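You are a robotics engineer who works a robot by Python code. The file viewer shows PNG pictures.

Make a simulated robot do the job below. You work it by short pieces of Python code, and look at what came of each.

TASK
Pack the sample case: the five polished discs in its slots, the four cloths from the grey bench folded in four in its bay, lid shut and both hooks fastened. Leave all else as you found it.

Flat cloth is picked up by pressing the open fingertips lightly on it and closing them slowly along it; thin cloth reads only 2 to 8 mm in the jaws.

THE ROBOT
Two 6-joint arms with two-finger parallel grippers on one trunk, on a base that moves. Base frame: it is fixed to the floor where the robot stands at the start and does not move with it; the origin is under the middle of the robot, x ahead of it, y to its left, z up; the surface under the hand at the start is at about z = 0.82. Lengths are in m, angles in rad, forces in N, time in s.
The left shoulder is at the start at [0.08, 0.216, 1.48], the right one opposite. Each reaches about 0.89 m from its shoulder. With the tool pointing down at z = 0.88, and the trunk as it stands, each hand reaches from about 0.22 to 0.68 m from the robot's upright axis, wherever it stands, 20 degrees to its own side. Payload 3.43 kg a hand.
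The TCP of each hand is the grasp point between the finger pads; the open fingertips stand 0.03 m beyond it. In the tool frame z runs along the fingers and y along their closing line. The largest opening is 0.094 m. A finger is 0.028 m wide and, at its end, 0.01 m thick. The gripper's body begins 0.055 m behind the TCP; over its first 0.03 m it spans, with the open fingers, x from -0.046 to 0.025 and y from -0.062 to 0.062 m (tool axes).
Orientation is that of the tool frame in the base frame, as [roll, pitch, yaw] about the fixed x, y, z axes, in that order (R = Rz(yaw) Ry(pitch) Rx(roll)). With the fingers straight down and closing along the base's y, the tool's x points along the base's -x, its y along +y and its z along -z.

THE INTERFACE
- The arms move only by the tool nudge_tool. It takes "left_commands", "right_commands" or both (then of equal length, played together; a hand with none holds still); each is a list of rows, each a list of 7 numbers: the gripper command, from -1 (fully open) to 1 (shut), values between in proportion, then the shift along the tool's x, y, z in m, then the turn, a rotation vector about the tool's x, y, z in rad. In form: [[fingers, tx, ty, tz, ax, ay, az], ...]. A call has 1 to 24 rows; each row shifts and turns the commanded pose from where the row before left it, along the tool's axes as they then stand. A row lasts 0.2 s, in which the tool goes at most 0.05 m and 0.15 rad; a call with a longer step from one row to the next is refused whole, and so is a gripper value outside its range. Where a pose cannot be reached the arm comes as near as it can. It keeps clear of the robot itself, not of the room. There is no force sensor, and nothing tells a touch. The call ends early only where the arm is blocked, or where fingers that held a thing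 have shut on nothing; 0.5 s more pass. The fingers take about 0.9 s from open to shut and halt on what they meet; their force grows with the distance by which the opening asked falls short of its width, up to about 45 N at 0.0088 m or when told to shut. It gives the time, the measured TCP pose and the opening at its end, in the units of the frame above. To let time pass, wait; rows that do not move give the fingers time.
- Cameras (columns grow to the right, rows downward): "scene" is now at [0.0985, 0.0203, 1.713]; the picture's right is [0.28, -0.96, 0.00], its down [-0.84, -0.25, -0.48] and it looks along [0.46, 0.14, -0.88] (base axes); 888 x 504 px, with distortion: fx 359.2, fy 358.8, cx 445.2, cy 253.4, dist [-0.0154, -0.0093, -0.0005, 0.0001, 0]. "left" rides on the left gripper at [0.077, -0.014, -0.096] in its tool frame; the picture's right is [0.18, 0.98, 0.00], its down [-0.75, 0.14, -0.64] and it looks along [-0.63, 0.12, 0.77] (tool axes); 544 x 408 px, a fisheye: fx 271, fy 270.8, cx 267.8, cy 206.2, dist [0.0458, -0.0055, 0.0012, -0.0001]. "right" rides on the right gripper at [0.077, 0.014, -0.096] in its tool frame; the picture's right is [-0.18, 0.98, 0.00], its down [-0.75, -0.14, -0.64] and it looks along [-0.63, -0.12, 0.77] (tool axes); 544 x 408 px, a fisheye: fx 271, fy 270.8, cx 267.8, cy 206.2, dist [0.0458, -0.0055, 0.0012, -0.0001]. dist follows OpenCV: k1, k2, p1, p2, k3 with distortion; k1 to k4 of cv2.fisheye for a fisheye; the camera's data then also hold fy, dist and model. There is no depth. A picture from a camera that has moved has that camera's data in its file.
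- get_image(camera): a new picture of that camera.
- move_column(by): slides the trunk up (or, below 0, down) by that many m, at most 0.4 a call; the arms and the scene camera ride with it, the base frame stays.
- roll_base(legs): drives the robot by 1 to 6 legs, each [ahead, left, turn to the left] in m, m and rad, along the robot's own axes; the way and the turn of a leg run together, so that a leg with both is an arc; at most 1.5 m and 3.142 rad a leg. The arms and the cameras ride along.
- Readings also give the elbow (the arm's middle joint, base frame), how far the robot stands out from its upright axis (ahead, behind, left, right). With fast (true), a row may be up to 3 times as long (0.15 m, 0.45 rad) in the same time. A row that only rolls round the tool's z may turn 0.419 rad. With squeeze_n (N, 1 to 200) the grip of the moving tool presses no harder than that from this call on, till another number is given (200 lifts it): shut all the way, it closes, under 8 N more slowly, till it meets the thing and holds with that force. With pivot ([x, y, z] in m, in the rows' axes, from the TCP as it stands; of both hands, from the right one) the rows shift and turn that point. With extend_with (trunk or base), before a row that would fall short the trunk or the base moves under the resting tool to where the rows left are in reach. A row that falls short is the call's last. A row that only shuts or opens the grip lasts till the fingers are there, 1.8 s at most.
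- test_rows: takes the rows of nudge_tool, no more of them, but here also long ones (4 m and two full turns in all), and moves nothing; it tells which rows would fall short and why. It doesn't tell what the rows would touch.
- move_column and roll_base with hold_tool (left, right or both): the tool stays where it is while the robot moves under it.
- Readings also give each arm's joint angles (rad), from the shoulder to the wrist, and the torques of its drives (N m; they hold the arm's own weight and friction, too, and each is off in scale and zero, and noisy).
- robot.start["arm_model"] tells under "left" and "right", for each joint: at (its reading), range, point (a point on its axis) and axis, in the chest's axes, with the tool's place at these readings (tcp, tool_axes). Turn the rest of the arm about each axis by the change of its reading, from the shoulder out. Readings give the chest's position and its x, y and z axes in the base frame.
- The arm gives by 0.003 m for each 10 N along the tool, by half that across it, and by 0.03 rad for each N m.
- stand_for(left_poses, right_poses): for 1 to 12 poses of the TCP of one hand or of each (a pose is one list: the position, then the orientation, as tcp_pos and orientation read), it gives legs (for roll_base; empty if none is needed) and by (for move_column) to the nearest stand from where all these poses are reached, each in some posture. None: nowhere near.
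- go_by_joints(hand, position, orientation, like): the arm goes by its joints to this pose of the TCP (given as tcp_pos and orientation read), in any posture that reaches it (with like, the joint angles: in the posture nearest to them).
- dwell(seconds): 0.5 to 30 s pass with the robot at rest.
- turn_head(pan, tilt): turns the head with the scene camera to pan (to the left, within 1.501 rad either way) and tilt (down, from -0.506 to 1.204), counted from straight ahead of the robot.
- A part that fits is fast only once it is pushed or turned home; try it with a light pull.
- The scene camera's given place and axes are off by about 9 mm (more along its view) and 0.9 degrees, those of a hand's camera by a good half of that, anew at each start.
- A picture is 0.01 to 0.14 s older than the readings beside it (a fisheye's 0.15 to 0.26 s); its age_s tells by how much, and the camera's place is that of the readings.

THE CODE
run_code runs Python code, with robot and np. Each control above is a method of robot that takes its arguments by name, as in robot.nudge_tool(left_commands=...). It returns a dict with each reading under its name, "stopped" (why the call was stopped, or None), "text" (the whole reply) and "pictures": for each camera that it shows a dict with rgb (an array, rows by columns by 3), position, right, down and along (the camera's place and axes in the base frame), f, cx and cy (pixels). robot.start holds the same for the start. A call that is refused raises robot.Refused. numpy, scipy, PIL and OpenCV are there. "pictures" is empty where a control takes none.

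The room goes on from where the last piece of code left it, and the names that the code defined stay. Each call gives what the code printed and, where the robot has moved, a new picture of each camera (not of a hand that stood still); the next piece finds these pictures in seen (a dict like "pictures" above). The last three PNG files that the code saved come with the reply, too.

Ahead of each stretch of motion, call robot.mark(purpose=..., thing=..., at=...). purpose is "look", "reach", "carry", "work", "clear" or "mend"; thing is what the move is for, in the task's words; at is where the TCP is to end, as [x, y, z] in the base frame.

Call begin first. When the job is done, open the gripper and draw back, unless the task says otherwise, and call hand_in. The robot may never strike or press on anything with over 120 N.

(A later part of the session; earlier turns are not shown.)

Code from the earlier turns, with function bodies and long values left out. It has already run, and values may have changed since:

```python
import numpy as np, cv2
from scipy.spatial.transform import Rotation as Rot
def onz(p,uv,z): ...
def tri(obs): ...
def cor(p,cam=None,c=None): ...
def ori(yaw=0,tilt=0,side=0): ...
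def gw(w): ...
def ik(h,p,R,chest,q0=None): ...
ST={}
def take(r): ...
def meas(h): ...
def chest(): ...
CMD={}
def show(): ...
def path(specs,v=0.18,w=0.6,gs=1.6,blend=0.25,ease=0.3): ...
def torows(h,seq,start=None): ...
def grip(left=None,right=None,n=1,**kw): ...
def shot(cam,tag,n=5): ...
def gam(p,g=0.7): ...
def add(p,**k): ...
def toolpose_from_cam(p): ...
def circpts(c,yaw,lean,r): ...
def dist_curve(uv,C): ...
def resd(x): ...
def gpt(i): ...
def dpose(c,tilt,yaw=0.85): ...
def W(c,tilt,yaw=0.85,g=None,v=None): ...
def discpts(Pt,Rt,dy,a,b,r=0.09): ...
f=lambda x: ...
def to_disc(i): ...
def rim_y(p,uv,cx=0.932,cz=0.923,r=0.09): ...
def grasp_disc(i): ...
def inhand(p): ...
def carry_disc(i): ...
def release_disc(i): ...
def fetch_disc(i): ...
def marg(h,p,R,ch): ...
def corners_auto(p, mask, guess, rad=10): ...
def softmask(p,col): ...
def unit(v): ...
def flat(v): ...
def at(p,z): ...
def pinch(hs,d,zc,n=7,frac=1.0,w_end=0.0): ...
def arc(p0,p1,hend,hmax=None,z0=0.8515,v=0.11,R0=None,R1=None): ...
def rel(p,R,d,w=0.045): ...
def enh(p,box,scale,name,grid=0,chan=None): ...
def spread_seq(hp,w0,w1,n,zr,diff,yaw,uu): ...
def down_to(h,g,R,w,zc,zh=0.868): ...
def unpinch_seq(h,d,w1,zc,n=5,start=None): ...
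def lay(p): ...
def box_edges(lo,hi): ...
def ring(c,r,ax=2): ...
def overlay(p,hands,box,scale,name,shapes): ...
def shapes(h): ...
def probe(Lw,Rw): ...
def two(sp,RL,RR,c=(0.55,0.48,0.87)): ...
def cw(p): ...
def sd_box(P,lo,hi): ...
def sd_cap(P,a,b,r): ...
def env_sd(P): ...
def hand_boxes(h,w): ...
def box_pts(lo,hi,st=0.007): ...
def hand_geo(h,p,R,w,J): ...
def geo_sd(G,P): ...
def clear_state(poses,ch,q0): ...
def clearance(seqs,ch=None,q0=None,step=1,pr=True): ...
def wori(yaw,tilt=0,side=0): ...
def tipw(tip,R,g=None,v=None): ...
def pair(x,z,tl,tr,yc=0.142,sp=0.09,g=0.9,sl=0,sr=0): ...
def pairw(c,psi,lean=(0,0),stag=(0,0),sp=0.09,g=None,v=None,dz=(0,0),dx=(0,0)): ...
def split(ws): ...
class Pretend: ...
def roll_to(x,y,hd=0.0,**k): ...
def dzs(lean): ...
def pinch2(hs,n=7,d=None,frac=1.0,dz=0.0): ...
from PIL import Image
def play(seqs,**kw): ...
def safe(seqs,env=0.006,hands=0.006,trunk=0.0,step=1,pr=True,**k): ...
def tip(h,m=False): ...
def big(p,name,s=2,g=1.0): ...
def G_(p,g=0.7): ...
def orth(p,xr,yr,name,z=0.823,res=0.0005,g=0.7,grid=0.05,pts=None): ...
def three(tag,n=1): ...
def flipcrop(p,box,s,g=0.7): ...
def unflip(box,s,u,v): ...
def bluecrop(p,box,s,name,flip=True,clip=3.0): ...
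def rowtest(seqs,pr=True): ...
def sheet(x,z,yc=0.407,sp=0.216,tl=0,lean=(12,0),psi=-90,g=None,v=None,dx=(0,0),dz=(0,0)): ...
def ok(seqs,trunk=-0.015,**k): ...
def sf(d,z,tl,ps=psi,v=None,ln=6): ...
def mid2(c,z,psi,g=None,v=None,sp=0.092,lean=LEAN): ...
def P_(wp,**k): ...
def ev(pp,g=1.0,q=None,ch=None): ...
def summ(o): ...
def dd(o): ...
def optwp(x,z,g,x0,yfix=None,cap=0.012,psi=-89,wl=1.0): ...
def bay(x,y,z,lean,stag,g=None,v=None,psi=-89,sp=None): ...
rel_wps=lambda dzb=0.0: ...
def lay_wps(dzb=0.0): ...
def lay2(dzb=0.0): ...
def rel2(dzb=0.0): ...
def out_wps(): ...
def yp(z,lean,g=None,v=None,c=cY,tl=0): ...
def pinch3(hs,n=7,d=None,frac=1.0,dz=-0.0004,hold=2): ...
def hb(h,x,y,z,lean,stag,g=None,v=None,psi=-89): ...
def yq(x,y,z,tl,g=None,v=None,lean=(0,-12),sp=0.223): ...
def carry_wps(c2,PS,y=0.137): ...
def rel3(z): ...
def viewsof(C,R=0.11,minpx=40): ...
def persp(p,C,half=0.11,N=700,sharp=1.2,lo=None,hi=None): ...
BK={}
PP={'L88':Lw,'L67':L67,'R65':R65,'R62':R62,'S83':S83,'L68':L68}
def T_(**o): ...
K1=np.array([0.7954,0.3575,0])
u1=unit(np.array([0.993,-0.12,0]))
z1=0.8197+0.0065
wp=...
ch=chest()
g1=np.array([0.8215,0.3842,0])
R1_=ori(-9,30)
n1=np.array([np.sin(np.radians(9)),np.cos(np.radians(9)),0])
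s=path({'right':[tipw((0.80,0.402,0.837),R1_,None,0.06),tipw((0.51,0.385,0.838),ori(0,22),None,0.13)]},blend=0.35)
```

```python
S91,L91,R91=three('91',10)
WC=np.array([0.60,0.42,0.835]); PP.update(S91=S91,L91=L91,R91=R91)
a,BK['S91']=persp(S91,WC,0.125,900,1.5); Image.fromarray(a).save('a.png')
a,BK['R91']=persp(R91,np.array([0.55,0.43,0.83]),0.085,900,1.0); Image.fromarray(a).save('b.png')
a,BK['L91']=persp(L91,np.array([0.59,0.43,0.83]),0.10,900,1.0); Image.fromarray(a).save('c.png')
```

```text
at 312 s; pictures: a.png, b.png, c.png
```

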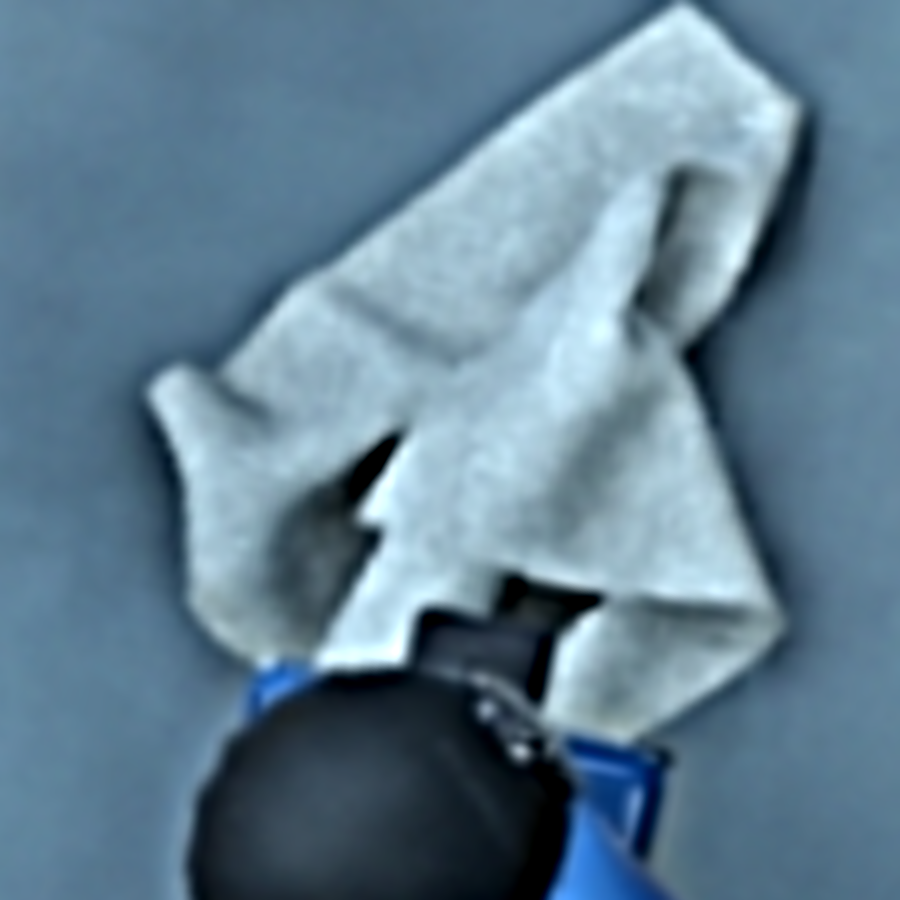

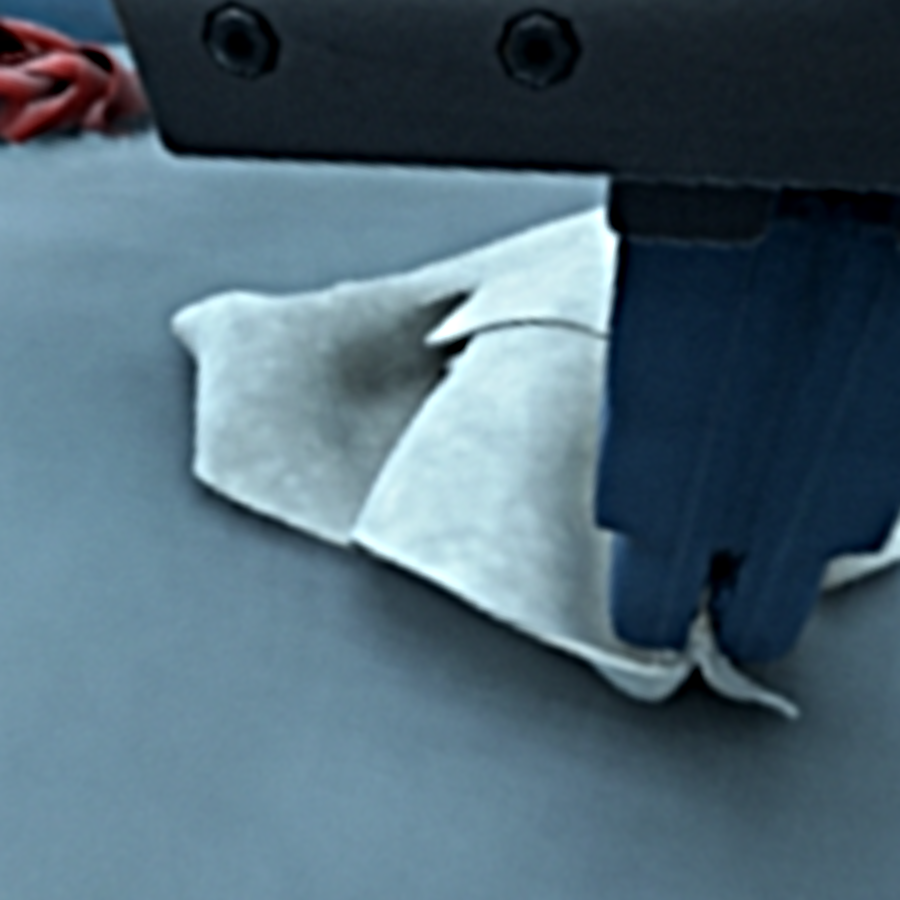

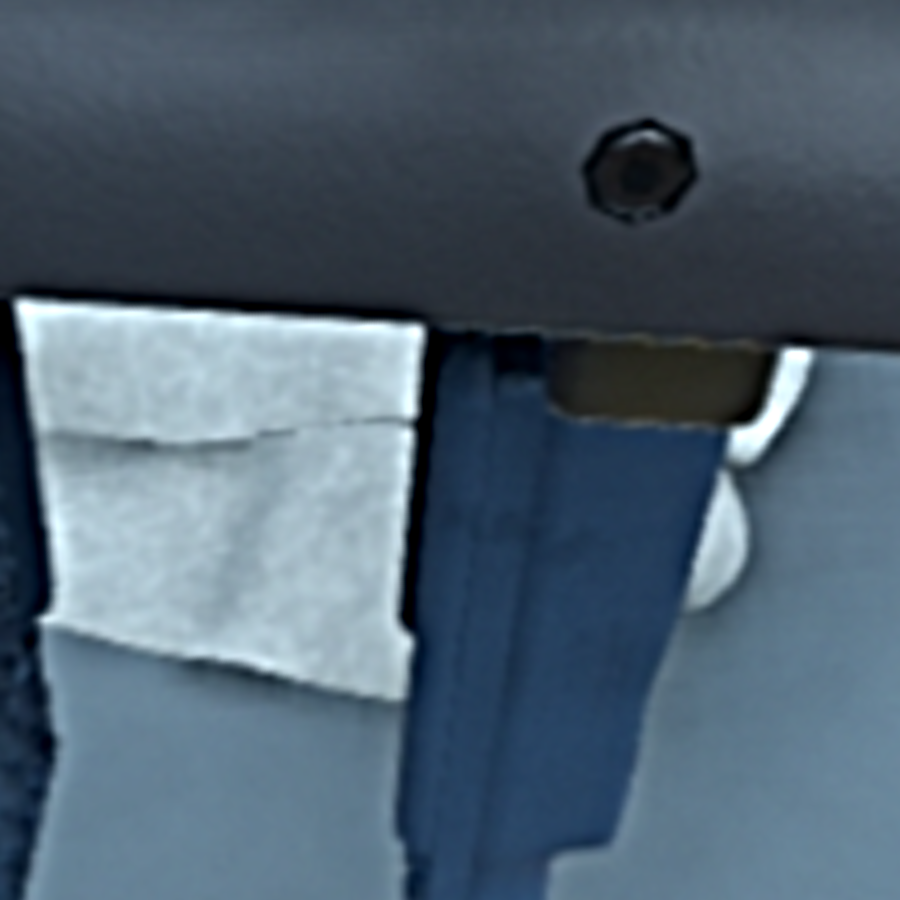

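```python
print('K2',T_(S91=(356,521),R91=(427,343)))
def edge3(pa,uva,pb,curve):
    best=[]
    C=np.array(curve,float); t=np.linspace(0,len(C)-1,80); C=np.c_[np.interp(t,range(len(C)),C[:,0]),np.interp(t,range(len(C)),C[:,1])]
    for c in C:
        X,e=tri([(cor(PP[pa]),BK[pa](*uva)),(cor(PP[pb]),BK[pb](*c))])[:2]; best.append((np.abs(e).max(),tuple(np.round(X,4))))
    return min(best)
for uv in [(480,326),(530,320),(600,333)]:
    print(uv,[np.round(onz(cor(R91),BK['R91'](*uv),z)[0],4) for z in (0.84,0.845,0.85)])
for uv in [(410,535),(500,565),(600,595),(780,612)]:
    print('S',uv,[np.round(onz(cor(S91),BK['S91'](*uv),z)[0],4) for z in (0.835,0.845)])
for uv in [(410,422),(300,428),(180,442),(50,432)]:
    print('L',uv,[np.round(onz(cor(L91),BK['L91'](*uv),z)[0],4) for z in (0.835,0.84,0.845)])
print('S side',np.round(onz(cor(S91),BK['S91'](405,435),0.84)[0],4))
```

```text
K2 (array([0.5697, 0.4382, 0.8426]), np.float64(0.4))
(480, 326) [array([0.5859, 0.4294, 0.84  ]), array([0.5744, 0.4278, 0.845 ]), array([0.5629, 0.4263, 0.85  ])]
(530, 320) [array([0.5909, 0.4191, 0.84  ]), array([0.5791, 0.4182, 0.845 ]), array([0.5674, 0.4172, 0.85  ])]
(600, 333) [array([0.5864, 0.4038, 0.84  ]), array([0.5749, 0.4038, 0.845 ]), array([0.5634, 0.4038, 0.85  ])]
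S (410, 535) [array([0.5724, 0.4241, 0.835 ]), array([0.5684, 0.423 , 0.845 ])]
S (500, 565) [array([0.5699, 0.398 , 0.835 ]), array([0.5659, 0.3972, 0.845 ])]
S (600, 595) [array([0.5681, 0.3695, 0.835 ]), array([0.5641, 0.369 , 0.845 ])]
S (780, 612) [array([0.5754, 0.321 , 0.835 ]), array([0.5714, 0.3211, 0.845 ])]
L (410, 422) [array([0.5976, 0.4244, 0.835 ]), array([0.5991, 0.4313, 0.84  ]), array([0.6006, 0.4381, 0.845 ])]
L (300, 428) [array([0.6217, 0.4207, 0.835 ]), array([0.6226, 0.4276, 0.84  ]), array([0.6234, 0.4345, 0.845 ])]
L (180, 442) [array([0.648 , 0.4194, 0.835 ]), array([0.6481, 0.4263, 0.84  ]), array([0.6482, 0.4333, 0.845 ])]
L (50, 432) [array([0.6753, 0.4086, 0.835 ]), array([0.6747, 0.4158, 0.84  ]), array([0.6741, 0.4231, 0.845 ])]
S side [0.599  0.4325 0.84  ]
at 312 s; pictures: none, as the robot has not moved
```

```python
g2=np.array([0.600,0.413,0]); Rl=ori(-98,6); n2=np.array([np.cos(np.radians(8)),-np.sin(np.radians(8)),0])
s=path({'left':[tipw((0.612,0.46,0.89),Rl),tipw(at(g2,0.866),Rl,None,0.1),tipw(at(g2,0.835),Rl,None,0.05),tipw(at(g2,0.8245),Rl,None,0.025)]})
if ok(s):
    robot.mark(purpose='reach',thing='white cloth corner',at=[float(a) for a in s['left'][-1][0]])
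    play(s); show()
    S92,L92,R92=three('92',2)
    big(L92,'a.png',2,1.0); big(R92,'b.png',2,1.0)
```

```text
n=13 left:joint 0.103 J5@3; left:env 0.139 plug-hookL@12; left:table 0.027 finA@12; right:joint 0.511 J5@0; right:env 0.106 body-hookL@0; hands 0.014 r.fore-l.fore@11
left tcp [0.5998 0.4159 0.8553] err mm [-0.6 -0.2  1. ] rot [-0.003 -0.001  0.004] w 0.0347 q [-0.276, 0.063, 0.0, 1.648, 0.108, -1.693, -1.412] tq [0.48, 9.32, 0.26, 6.98, 0.1, 0.2, -0.1]
right tcp [0.4991 0.3861 0.8656] err mm [ 0.3  1.1 -0.2] rot [-0.    -0.003 -0.004] w 0.0022 q [-0.981, -0.068, 0.0, 1.784, -0.321, -1.494, 0.97] tq [-0.27, 7.92, 0.94, 5.63, -0.36, 0.22, 0.1]
clock 314.4 base [0.1554, 0.3319, -0.003] chest [0.157, 0.3276, 1.4107] stopped None
at 314 s; pictures: scene, left, a.png, b.png
```

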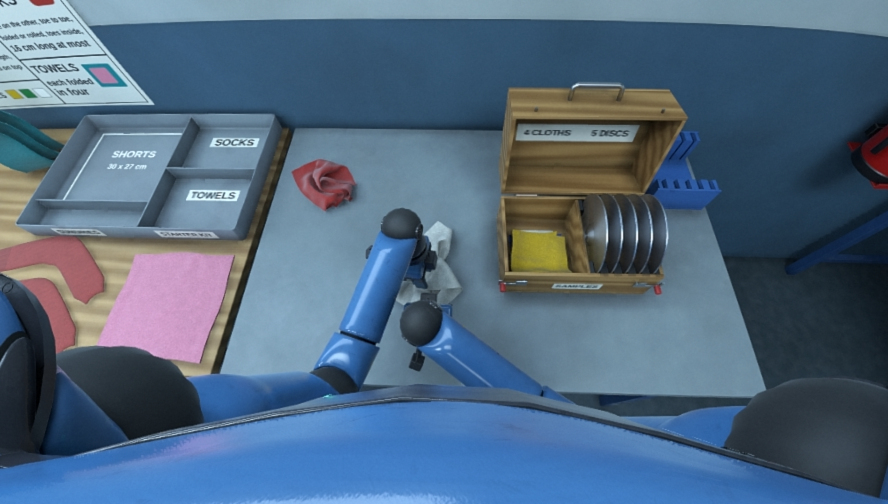

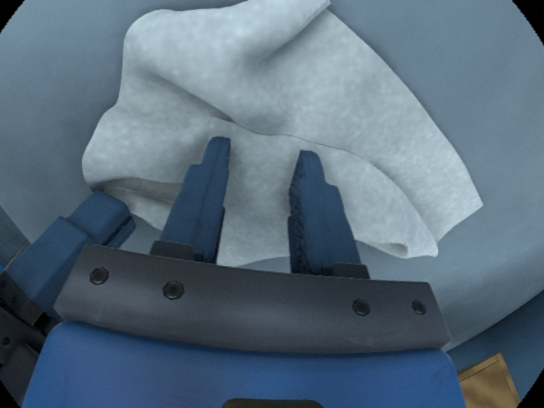

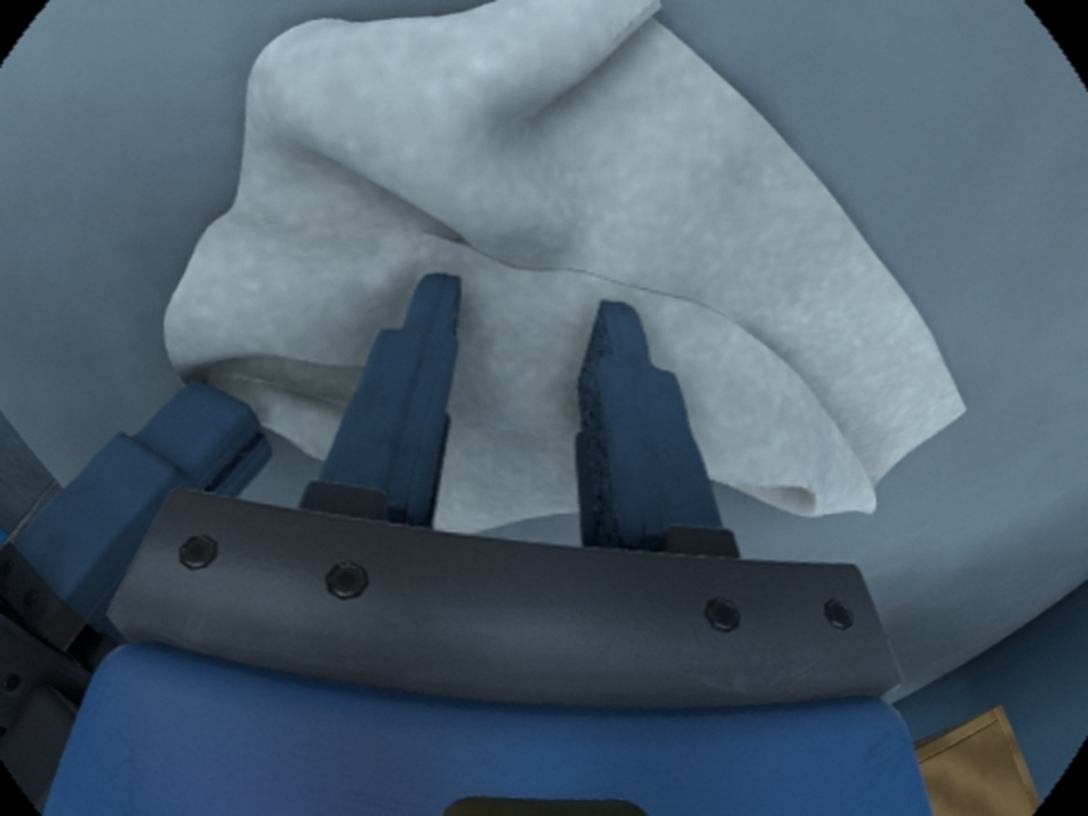

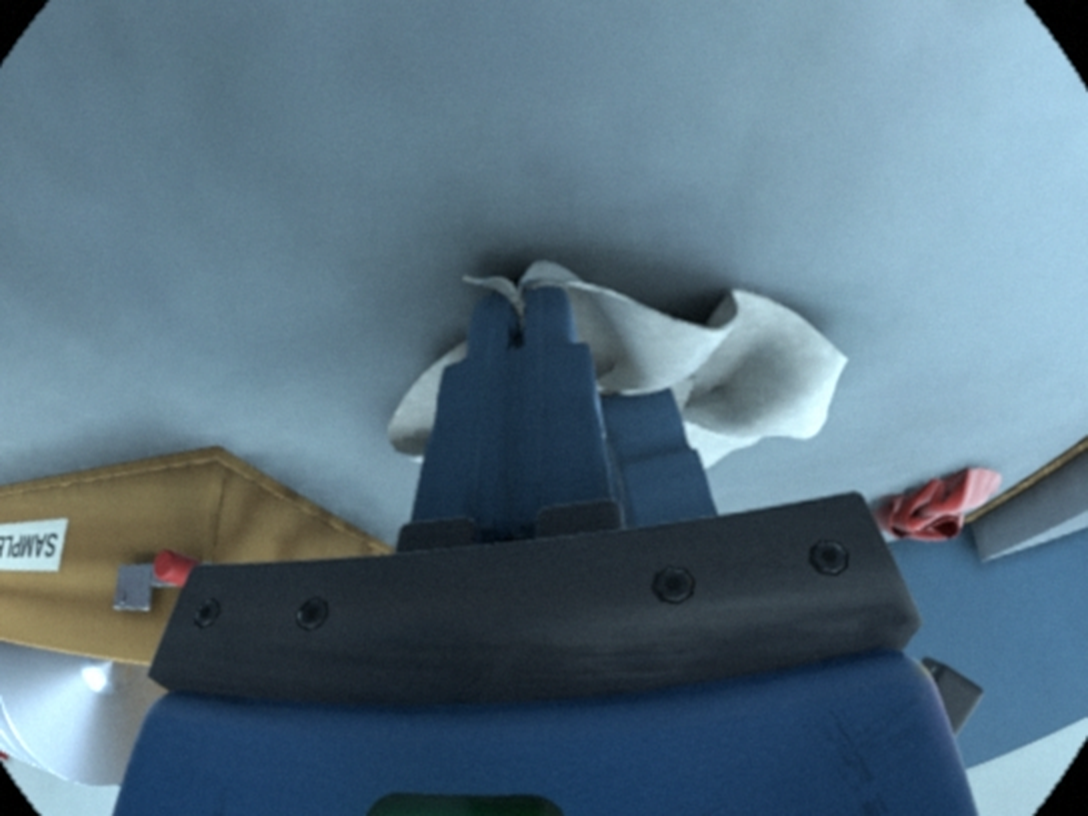

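```python
robot.mark(purpose='work',thing='white cloth corner',at=[0.616,0.413,0.855])
pinch3(['left'],6,n2,hold=2,dz=0.0); show()
L93=shot('left','L93',2); big(L93,'a.png',2,1.0)
```

```text
left tcp [0.6154 0.4137 0.8551] err mm [-1.4 -0.1  0.6] rot [ 0.003 -0.002  0.004] w 0.0025 q [-0.272, 0.106, 0.0, 1.593, 0.101, -1.684, -1.417] tq [0.33, 11.17, 0.28, 6.74, -0.09, 0.37, -0.05]
right tcp [0.4983 0.3861 0.8655] err mm [-0.5  1.1 -0.3] rot [-0.    -0.005 -0.006] w 0.0022 q [-0.984, -0.07, 0.0, 1.784, -0.321, -1.494, 0.972] tq [-0.67, 7.12, 0.82, 5.82, -0.27, -0.05, 0.12]
clock 316.2 base [0.1554, 0.3319, -0.003] chest [0.1567, 0.3274, 1.4107] stopped None
at 316 s; pictures: scene, left, a.png
```

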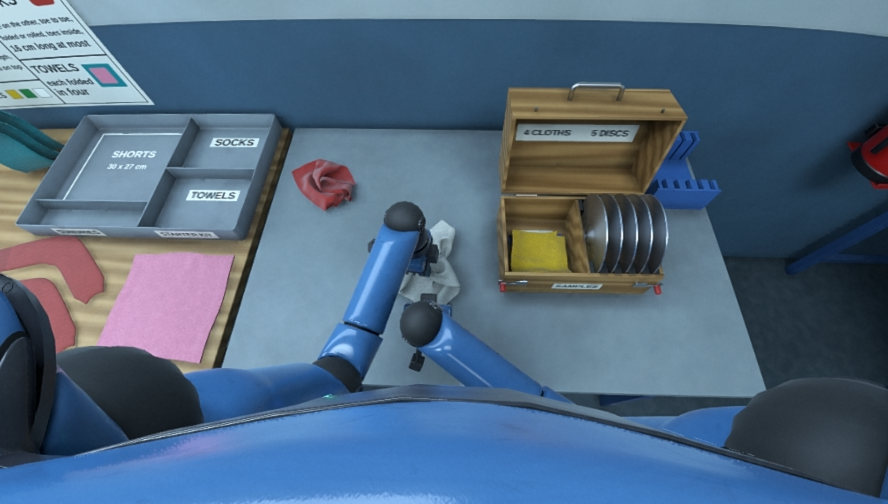

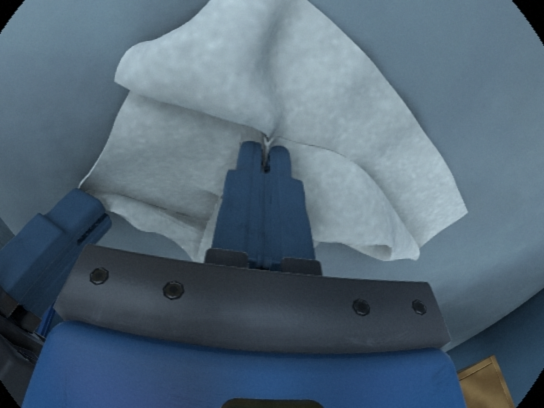

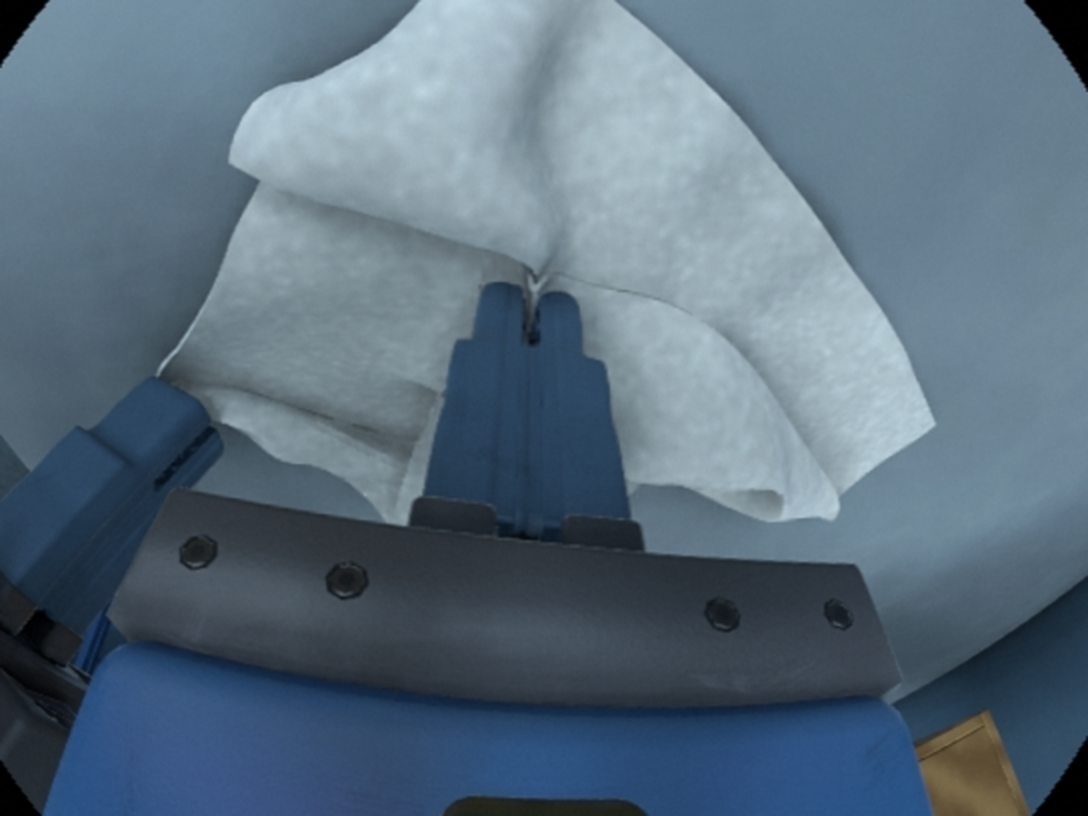

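```python
wp=[[tipw((0.612,0.425,0.89),ori(-96,8),None,0.08),tipw((0.518,0.38,0.85),ori(6,22),None,0.08)]]
s=P_(wp)
if ok(s):
    robot.mark(purpose='work',thing='white cloth',at=[0.612,0.43,0.92])
    play(s); show()
    S94,L94,R94=three('94',1); big(L94,'a.png',2,1.0)
```

```text
n=6 left:joint 0.125 J5@5; left:env 0.140 plug-hookL@0; right:joint 0.512 J5@0; right:env 0.099 body-hookL@5; hands 0.018 r.fore-l.fore@0
left tcp [0.6111 0.4296 0.9197] err mm [-1.3  0.4 -0. ] rot [-0.003  0.004  0.004] w 0.0025 q [-0.215, 0.101, 0.0, 1.803, 0.15, -1.887, -1.403] tq [-0.09, 12.49, 0.13, 7.56, -0.04, 0.36, -0.07]
right tcp [0.5068 0.3795 0.8785] err mm [-0.   0.7  0.7] rot [ 0.002 -0.003 -0.005] w 0.0022 q [-0.935, -0.087, 0.0, 1.843, -0.283, -1.491, 0.817] tq [-0.87, 6.76, 1.15, 5.46, -0.19, -0.08, 0.09]
clock 318.1 base [0.1554, 0.3319, -0.003] chest [0.1573, 0.3275, 1.4107] stopped None
at 318 s; pictures: scene, right, left, a.png
```

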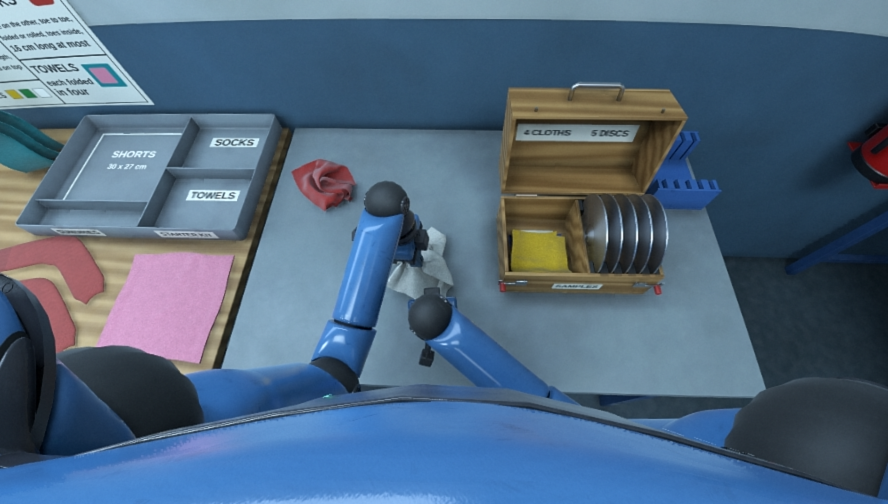

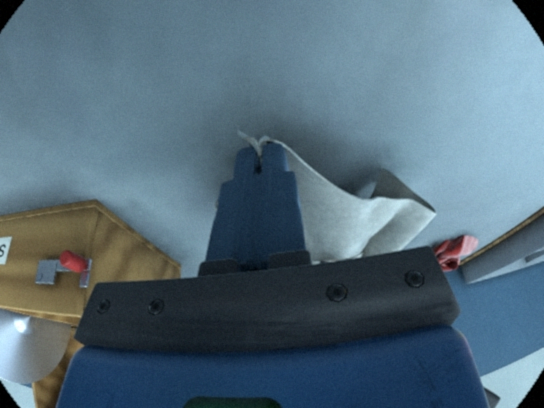

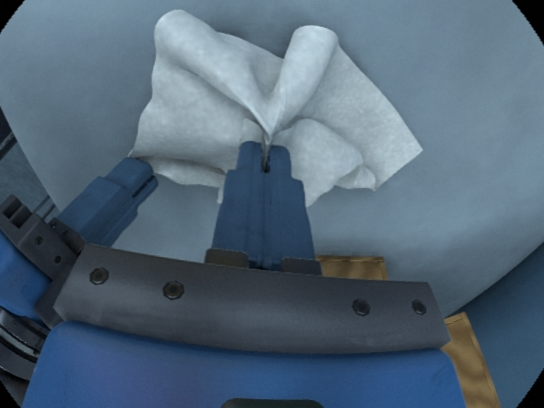

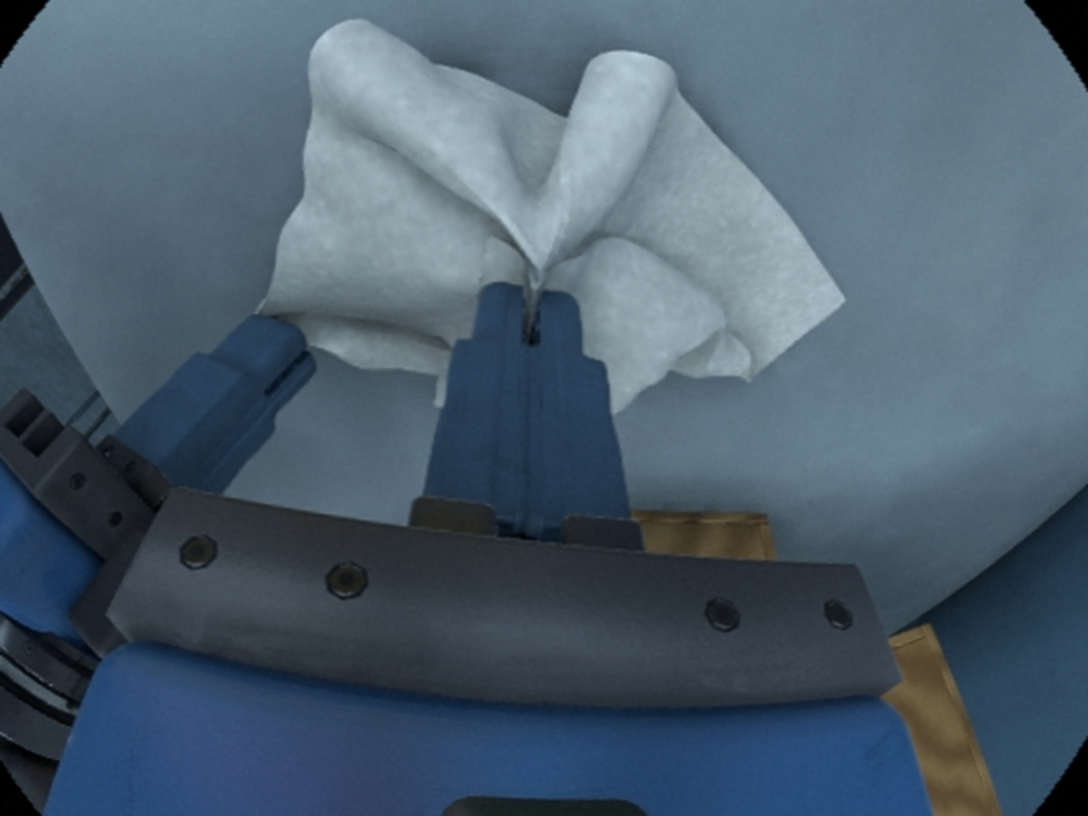

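```python
def column(by):
    old=dict(CMD); z0=chest()[2]; r=take(robot.move_column(by=by)); dz=chest()[2]-z0
    if r['stopped']: print(r['text'])
    for h in CMD: CMD[h]=(old[h][0]+[0,0,dz],old[h][1])
    return dz
robot.mark(purpose='mend',thing='white cloth',at=[0.59,0.47,1.02])
print(column(0.07))
s=path({'left':[hb('left',0.605,0.45,0.985,18,12,psi=-92)]},v=0.1)
if ok(s):
    play(s,squeeze_n=5); show()
wp=[[hb('left',0.605,0.46,0.995,24,16,psi=-90),tipw((0.56,0.335,0.885),ori(45,22))],[hb('left',0.605,0.465,1.0,26,17,psi=-90),tipw((0.595,0.32,0.875),ori(70,20),None,0.06)]]
s=P_(wp,v=0.1)
if ST['left_width']>0.0012 and ok(s):
    play(s); show(); print(np.linalg.norm(tip('left')-tip('right')))
    S95,L95,R95=three('95',1); big(L95,'a.png',2,1.0)
```

```text
0.06979999999999986
n=4 left:joint 0.143 J5@0; left:env 0.186 tipB-hookL@0; right:joint 0.519 J5@0; right:env 0.129 finB-hookL@0; hands 0.046 r.fore-l.fore@0
left tcp [0.5979 0.46   1.0136] err mm [-1.5  0.5  0.7] rot [-0.001 -0.006  0.004] w 0.0034 q [-0.051, -0.066, 0.0, 2.032, 0.314, -1.733, -1.494] tq [-0.18, 8.36, 0.17, 7.45, 0.24, 0.48, -0.1]
right tcp [0.5069 0.3793 0.9476] err mm [ 0.1  0.5 -0. ] rot [ 0.001 -0.002 -0.005] w 0.0022 q [-0.935, -0.086, 0.0, 1.84, -0.283, -1.491, 0.815] tq [-0.09, 7.65, 0.77, 5.49, -0.3, 0.04, 0.05]
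clock 321.2 base [0.1554, 0.3319, -0.003] chest [0.1573, 0.3274, 1.4805] stopped None
n=11 left:joint 0.274 J5@0; left:env 0.213 tipB-hookL@0; right:joint 0.543 J5@0; right:env 0.037 body-leftwall@10; hands 0.061 l.body-r.body@0
left tcp [0.5961 0.478  1.026 ] err mm [-1.  -0.2  0.2] rot [ 0.004 -0.002 -0.   ] w 0.003 q [0.086, -0.112, 0.0, 2.07, 0.475, -1.686, -1.6] tq [0.06, 6.91, 0.14, 7.79, 0.46, 0.45, -0.02]
right tcp [0.5913 0.3109 0.9031] err mm [-0.2  0.5 -0.1] rot [-0.    -0.    -0.005] w 0.0021 q [-0.387, 0.003, 0.0, 1.614, 0.262, -1.382, -0.853] tq [-0.65, 8.38, 0.72, 5.85, 0.15, 0.14, 0.14]
clock 324.9 base [0.1554, 0.3319, -0.003] chest [0.1571, 0.3275, 1.4805] stopped None
0.19170289512680816
at 326 s; pictures: scene, right, left, a.png
```

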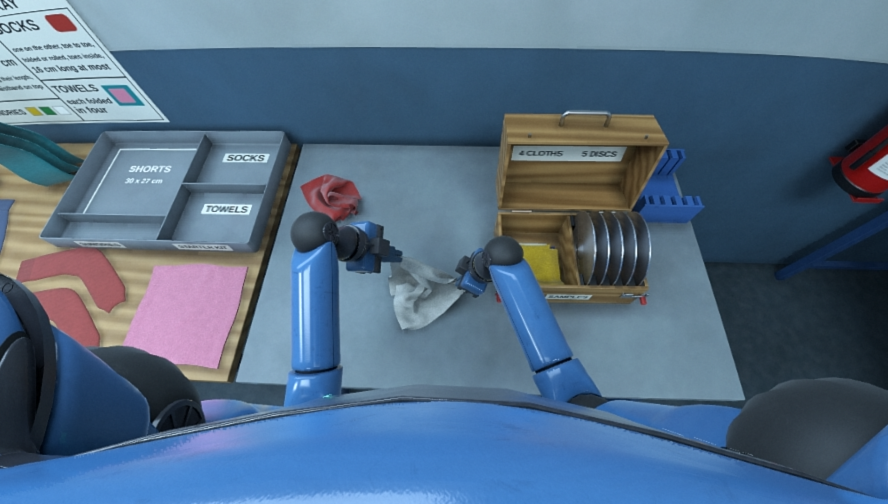

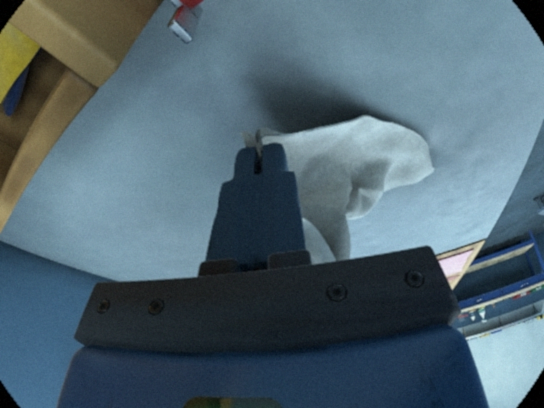

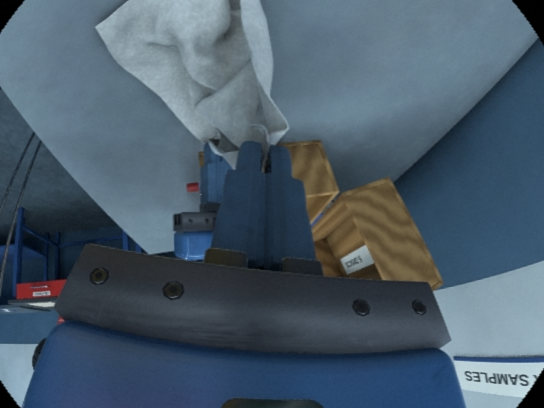

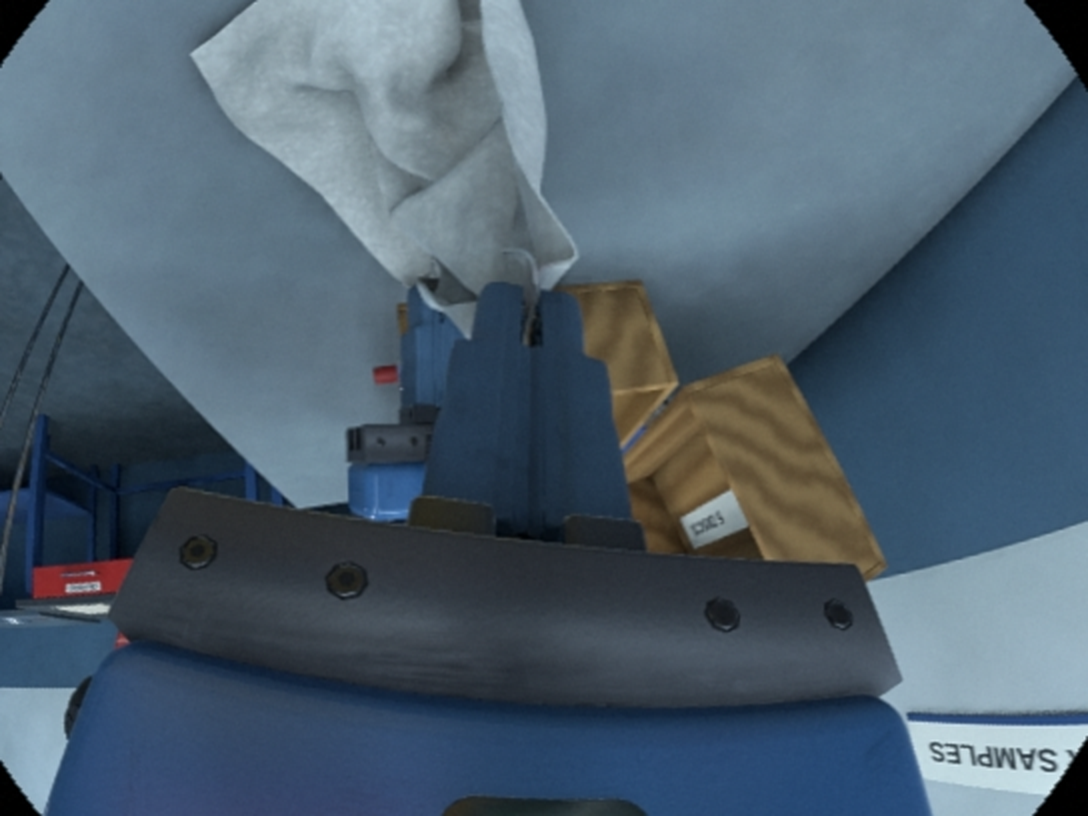

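```python
FLIP=Rot.from_euler('z',180,degrees=True)
def sheetF(x,z,yc=0.44,sp=0.212,tl=0,lean=(8,-18),psi=-90,g=None,v=None,dx=(0,0),dz=(0,0)):
    a,b=pairw((x,yc,z),psi,lean=lean,stag=(tl,tl),sp=sp,g=g,v=v,dx=dx,dz=dz)
    return [a,(b[0],b[1]*FLIP,b[2],b[3])]
wp=[sheetF(0.64,0.99,0.41,sp=0.18,tl=15,lean=(18,-20),dz=(0.035,-0.035)),sheetF(0.73,1.07,0.44,tl=16,v=0.11)]
s=P_(wp,v=0.14,blend=0.4)
print([round(np.linalg.norm(a[0]+a[1].apply([0,0,.03])-b[0]-b[1].apply([0,0,.03])),3) for a,b in zip(s['left'],s['right'])])
if ok(s,step=2):
    robot.mark(purpose='work',thing='white cloth',at=[0.72,0.44,1.1])
    play(s,squeeze_n=200); show()
    S96,L96,R96=three('96',1); big(L96,'a.png',2,1.0); bluecrop(S96,(330,150,500,290),6,'b.png',False,0.8)
```

```text
[np.float64(0.191), np.float64(0.19), np.float64(0.19), np.float64(0.191), np.float64(0.193), np.float64(0.194), np.float64(0.196), np.float64(0.198), np.float64(0.201), np.float64(0.204), np.float64(0.208), np.float64(0.211), np.float64(0.212)]
n=13 left:joint 0.115 J5@12; left:env 0.235 tipB-hookL@0; right:joint 0.273 J5@12; right:env 0.041 cam-front@0; hands 0.120 l.tipB-r.plug@0
left tcp [0.7206 0.5498 1.0981] err mm [-1.2 -0.4 -0.5] rot [-0.004 -0.001  0.   ] w 0.0022 q [0.089, 0.305, 0.0, 1.862, 0.176, -1.895, -1.597] tq [0.93, 14.26, 0.14, 7.37, -0.33, 0.51, -0.06]
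right tcp [0.7225 0.3254 1.0975] err mm [0.4 0.7 0.1] rot [ 0.005  0.004 -0.001] w 0.0021 q [-0.337, 0.37, 0.0, 1.731, 0.216, -1.735, -1.206] tq [0.01, 15.47, 1.01, 5.55, -0.24, 0.26, 0.1]
clock 328.6 base [0.1554, 0.3319, -0.003] chest [0.1576, 0.3276, 1.4805] stopped None
at 330 s; pictures: scene, right, left, a.png, b.png
```

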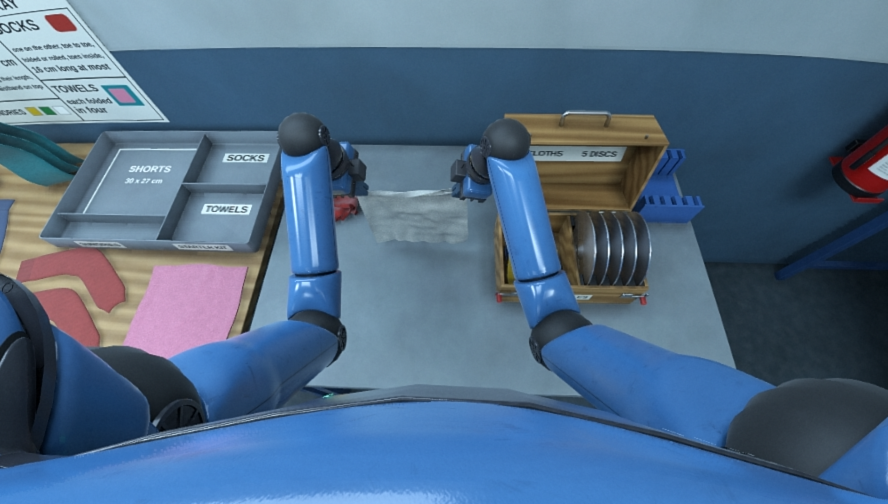

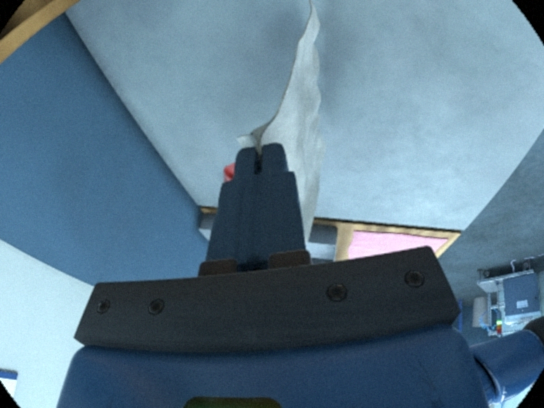

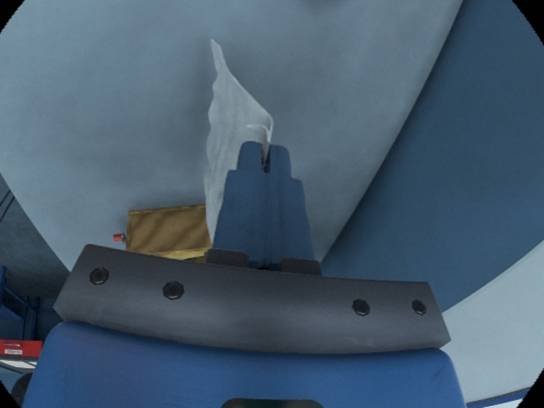

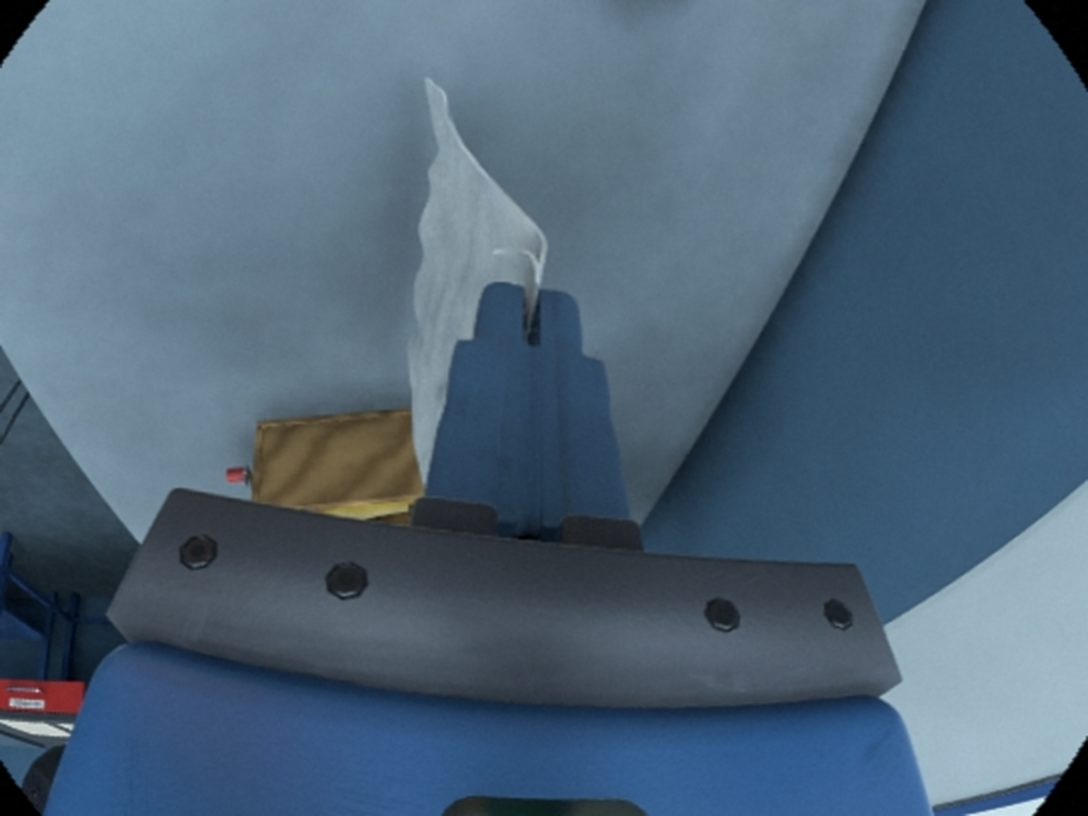

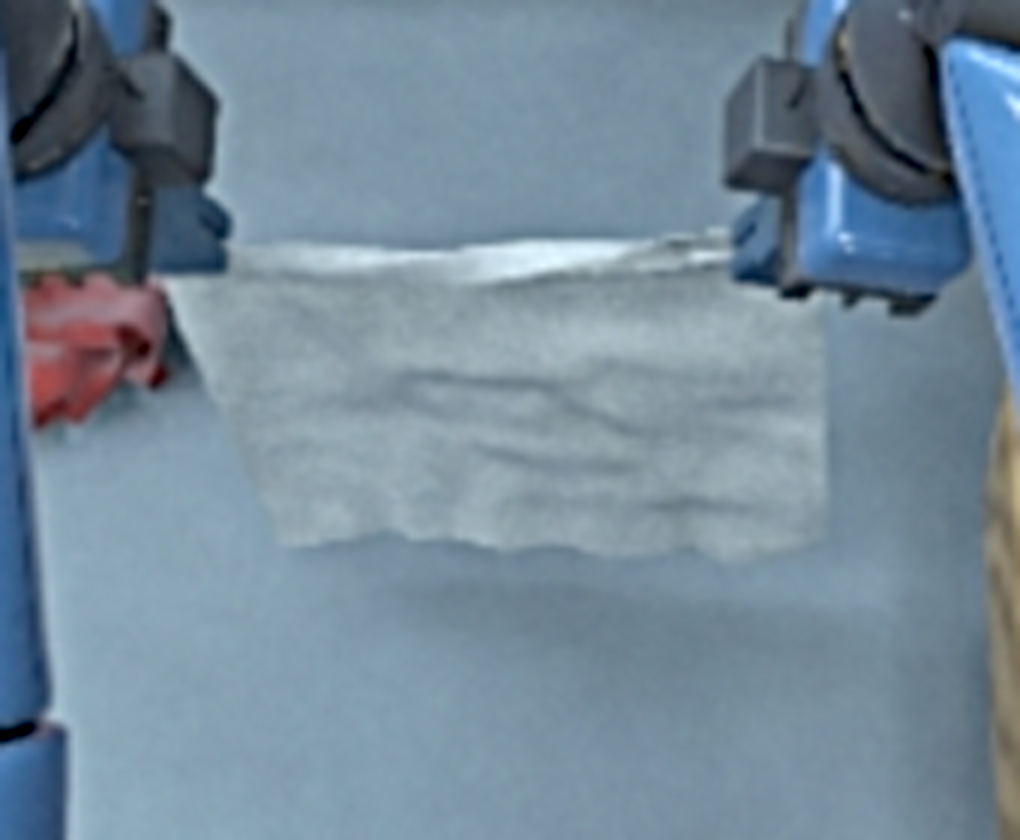

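```python
LN=(5,-14)
wp=[sheetF(0.725,1.035,tl=17,lean=LN,v=0.07),sheetF(0.665,1.012,tl=17,lean=LN),sheetF(0.56,0.92,tl=13,lean=LN),sheetF(0.472,0.842,tl=5,lean=LN),
    sheetF(0.457,0.8212,tl=0,lean=LN,v=0.04,dz=(0.001,0.010))]
s=P_(wp,v=0.13,blend=0.35)
if ok(s,step=2):
    robot.mark(purpose='work',thing='white cloth',at=[0.457,0.44,0.852])
    play(s); show()
    sl=unpinch_seq('left',np.array([1.,0,0]),0.038,CMD['left'][0][2]+0.0003,5)
    p,R=CMD['right']; sr=[(p+[dx,0,0],R,gw(0.016)) for dx in (-0.002,-0.004,-0.011,-0.019,-0.027,-0.033)]
    play({'left':sl,'right':sr})
    s=P_([[(CMD[h][0]+[0.004,0,0.035],CMD[h][1],gw(0.04),0.09) for h in('left','right')]]); play(s); show()
    S97,L97,R97=three('97',3)
    orth(S97,(0.38,0.72),(0.26,0.62),'a.png',res=0.0004,z=0.822,g=1.2)
    orth(R97,(0.38,0.72),(0.26,0.62),'b.png',res=0.0004,z=0.822,g=1.2)
    orth(L97,(0.38,0.72),(0.26,0.62),'c.png',res=0.0004,z=0.822,g=1.2)
```

```text
n=20 left:joint 0.126 J5@0; left:env 0.276 plug-hookL@14; left:table 0.025 finA@19; right:joint 0.281 J5@0; right:env 0.060 body-hookL@16; hands 0.151 r.plug-l.plug@4
left tcp [0.4568 0.5479 0.8564] err mm [-0.2 -0.7  4.3] rot [-0.004 -0.011  0.003] w 0.0022 q [0.113, -0.363, 0.0, 1.834, 0.091, -1.471, -1.688] tq [0.7, -1.99, 0.3, 3.22, -0.42, -0.36, -0.11]
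right tcp [0.4564 0.3278 0.8606] err mm [-0.6  1.1  0.3] rot [ 0.004 -0.002 -0.006] w 0.0021 q [-0.651, -0.208, 0.0, 1.709, 0.201, -1.353, -0.948] tq [1.04, 4.28, 0.81, 4.96, -0.03, -0.48, 0.03]
clock 334.7 base [0.1554, 0.3319, -0.003] chest [0.1566, 0.3272, 1.4807] stopped None
left tcp [0.4424 0.548  0.8877] err mm [-1.6 -0.6  0.3] rot [ 0.001 -0.006  0.004] w 0.0408 q [0.117, -0.415, 0.0, 1.97, 0.087, -1.559, -1.681] tq [0.02, 1.5, 0.2, 7.06, 0.08, 0.03, -0.04]
right tcp [0.4279 0.3273 0.8959] err mm [-0.1  0.6  0.6] rot [ 0.006 -0.003  0.001] w 0.0402 q [-0.717, -0.284, 0.0, 1.885, 0.187, -1.435, -0.867] tq [0.06, 4.26, 1.2, 5.57, 0.27, -0.02, 0.09]
clock 337.3 base [0.1554, 0.3319, -0.003] chest [0.1571, 0.3275, 1.4805] stopped None
at 337 s; pictures: scene, right, left, a.png, b.png, c.png
```

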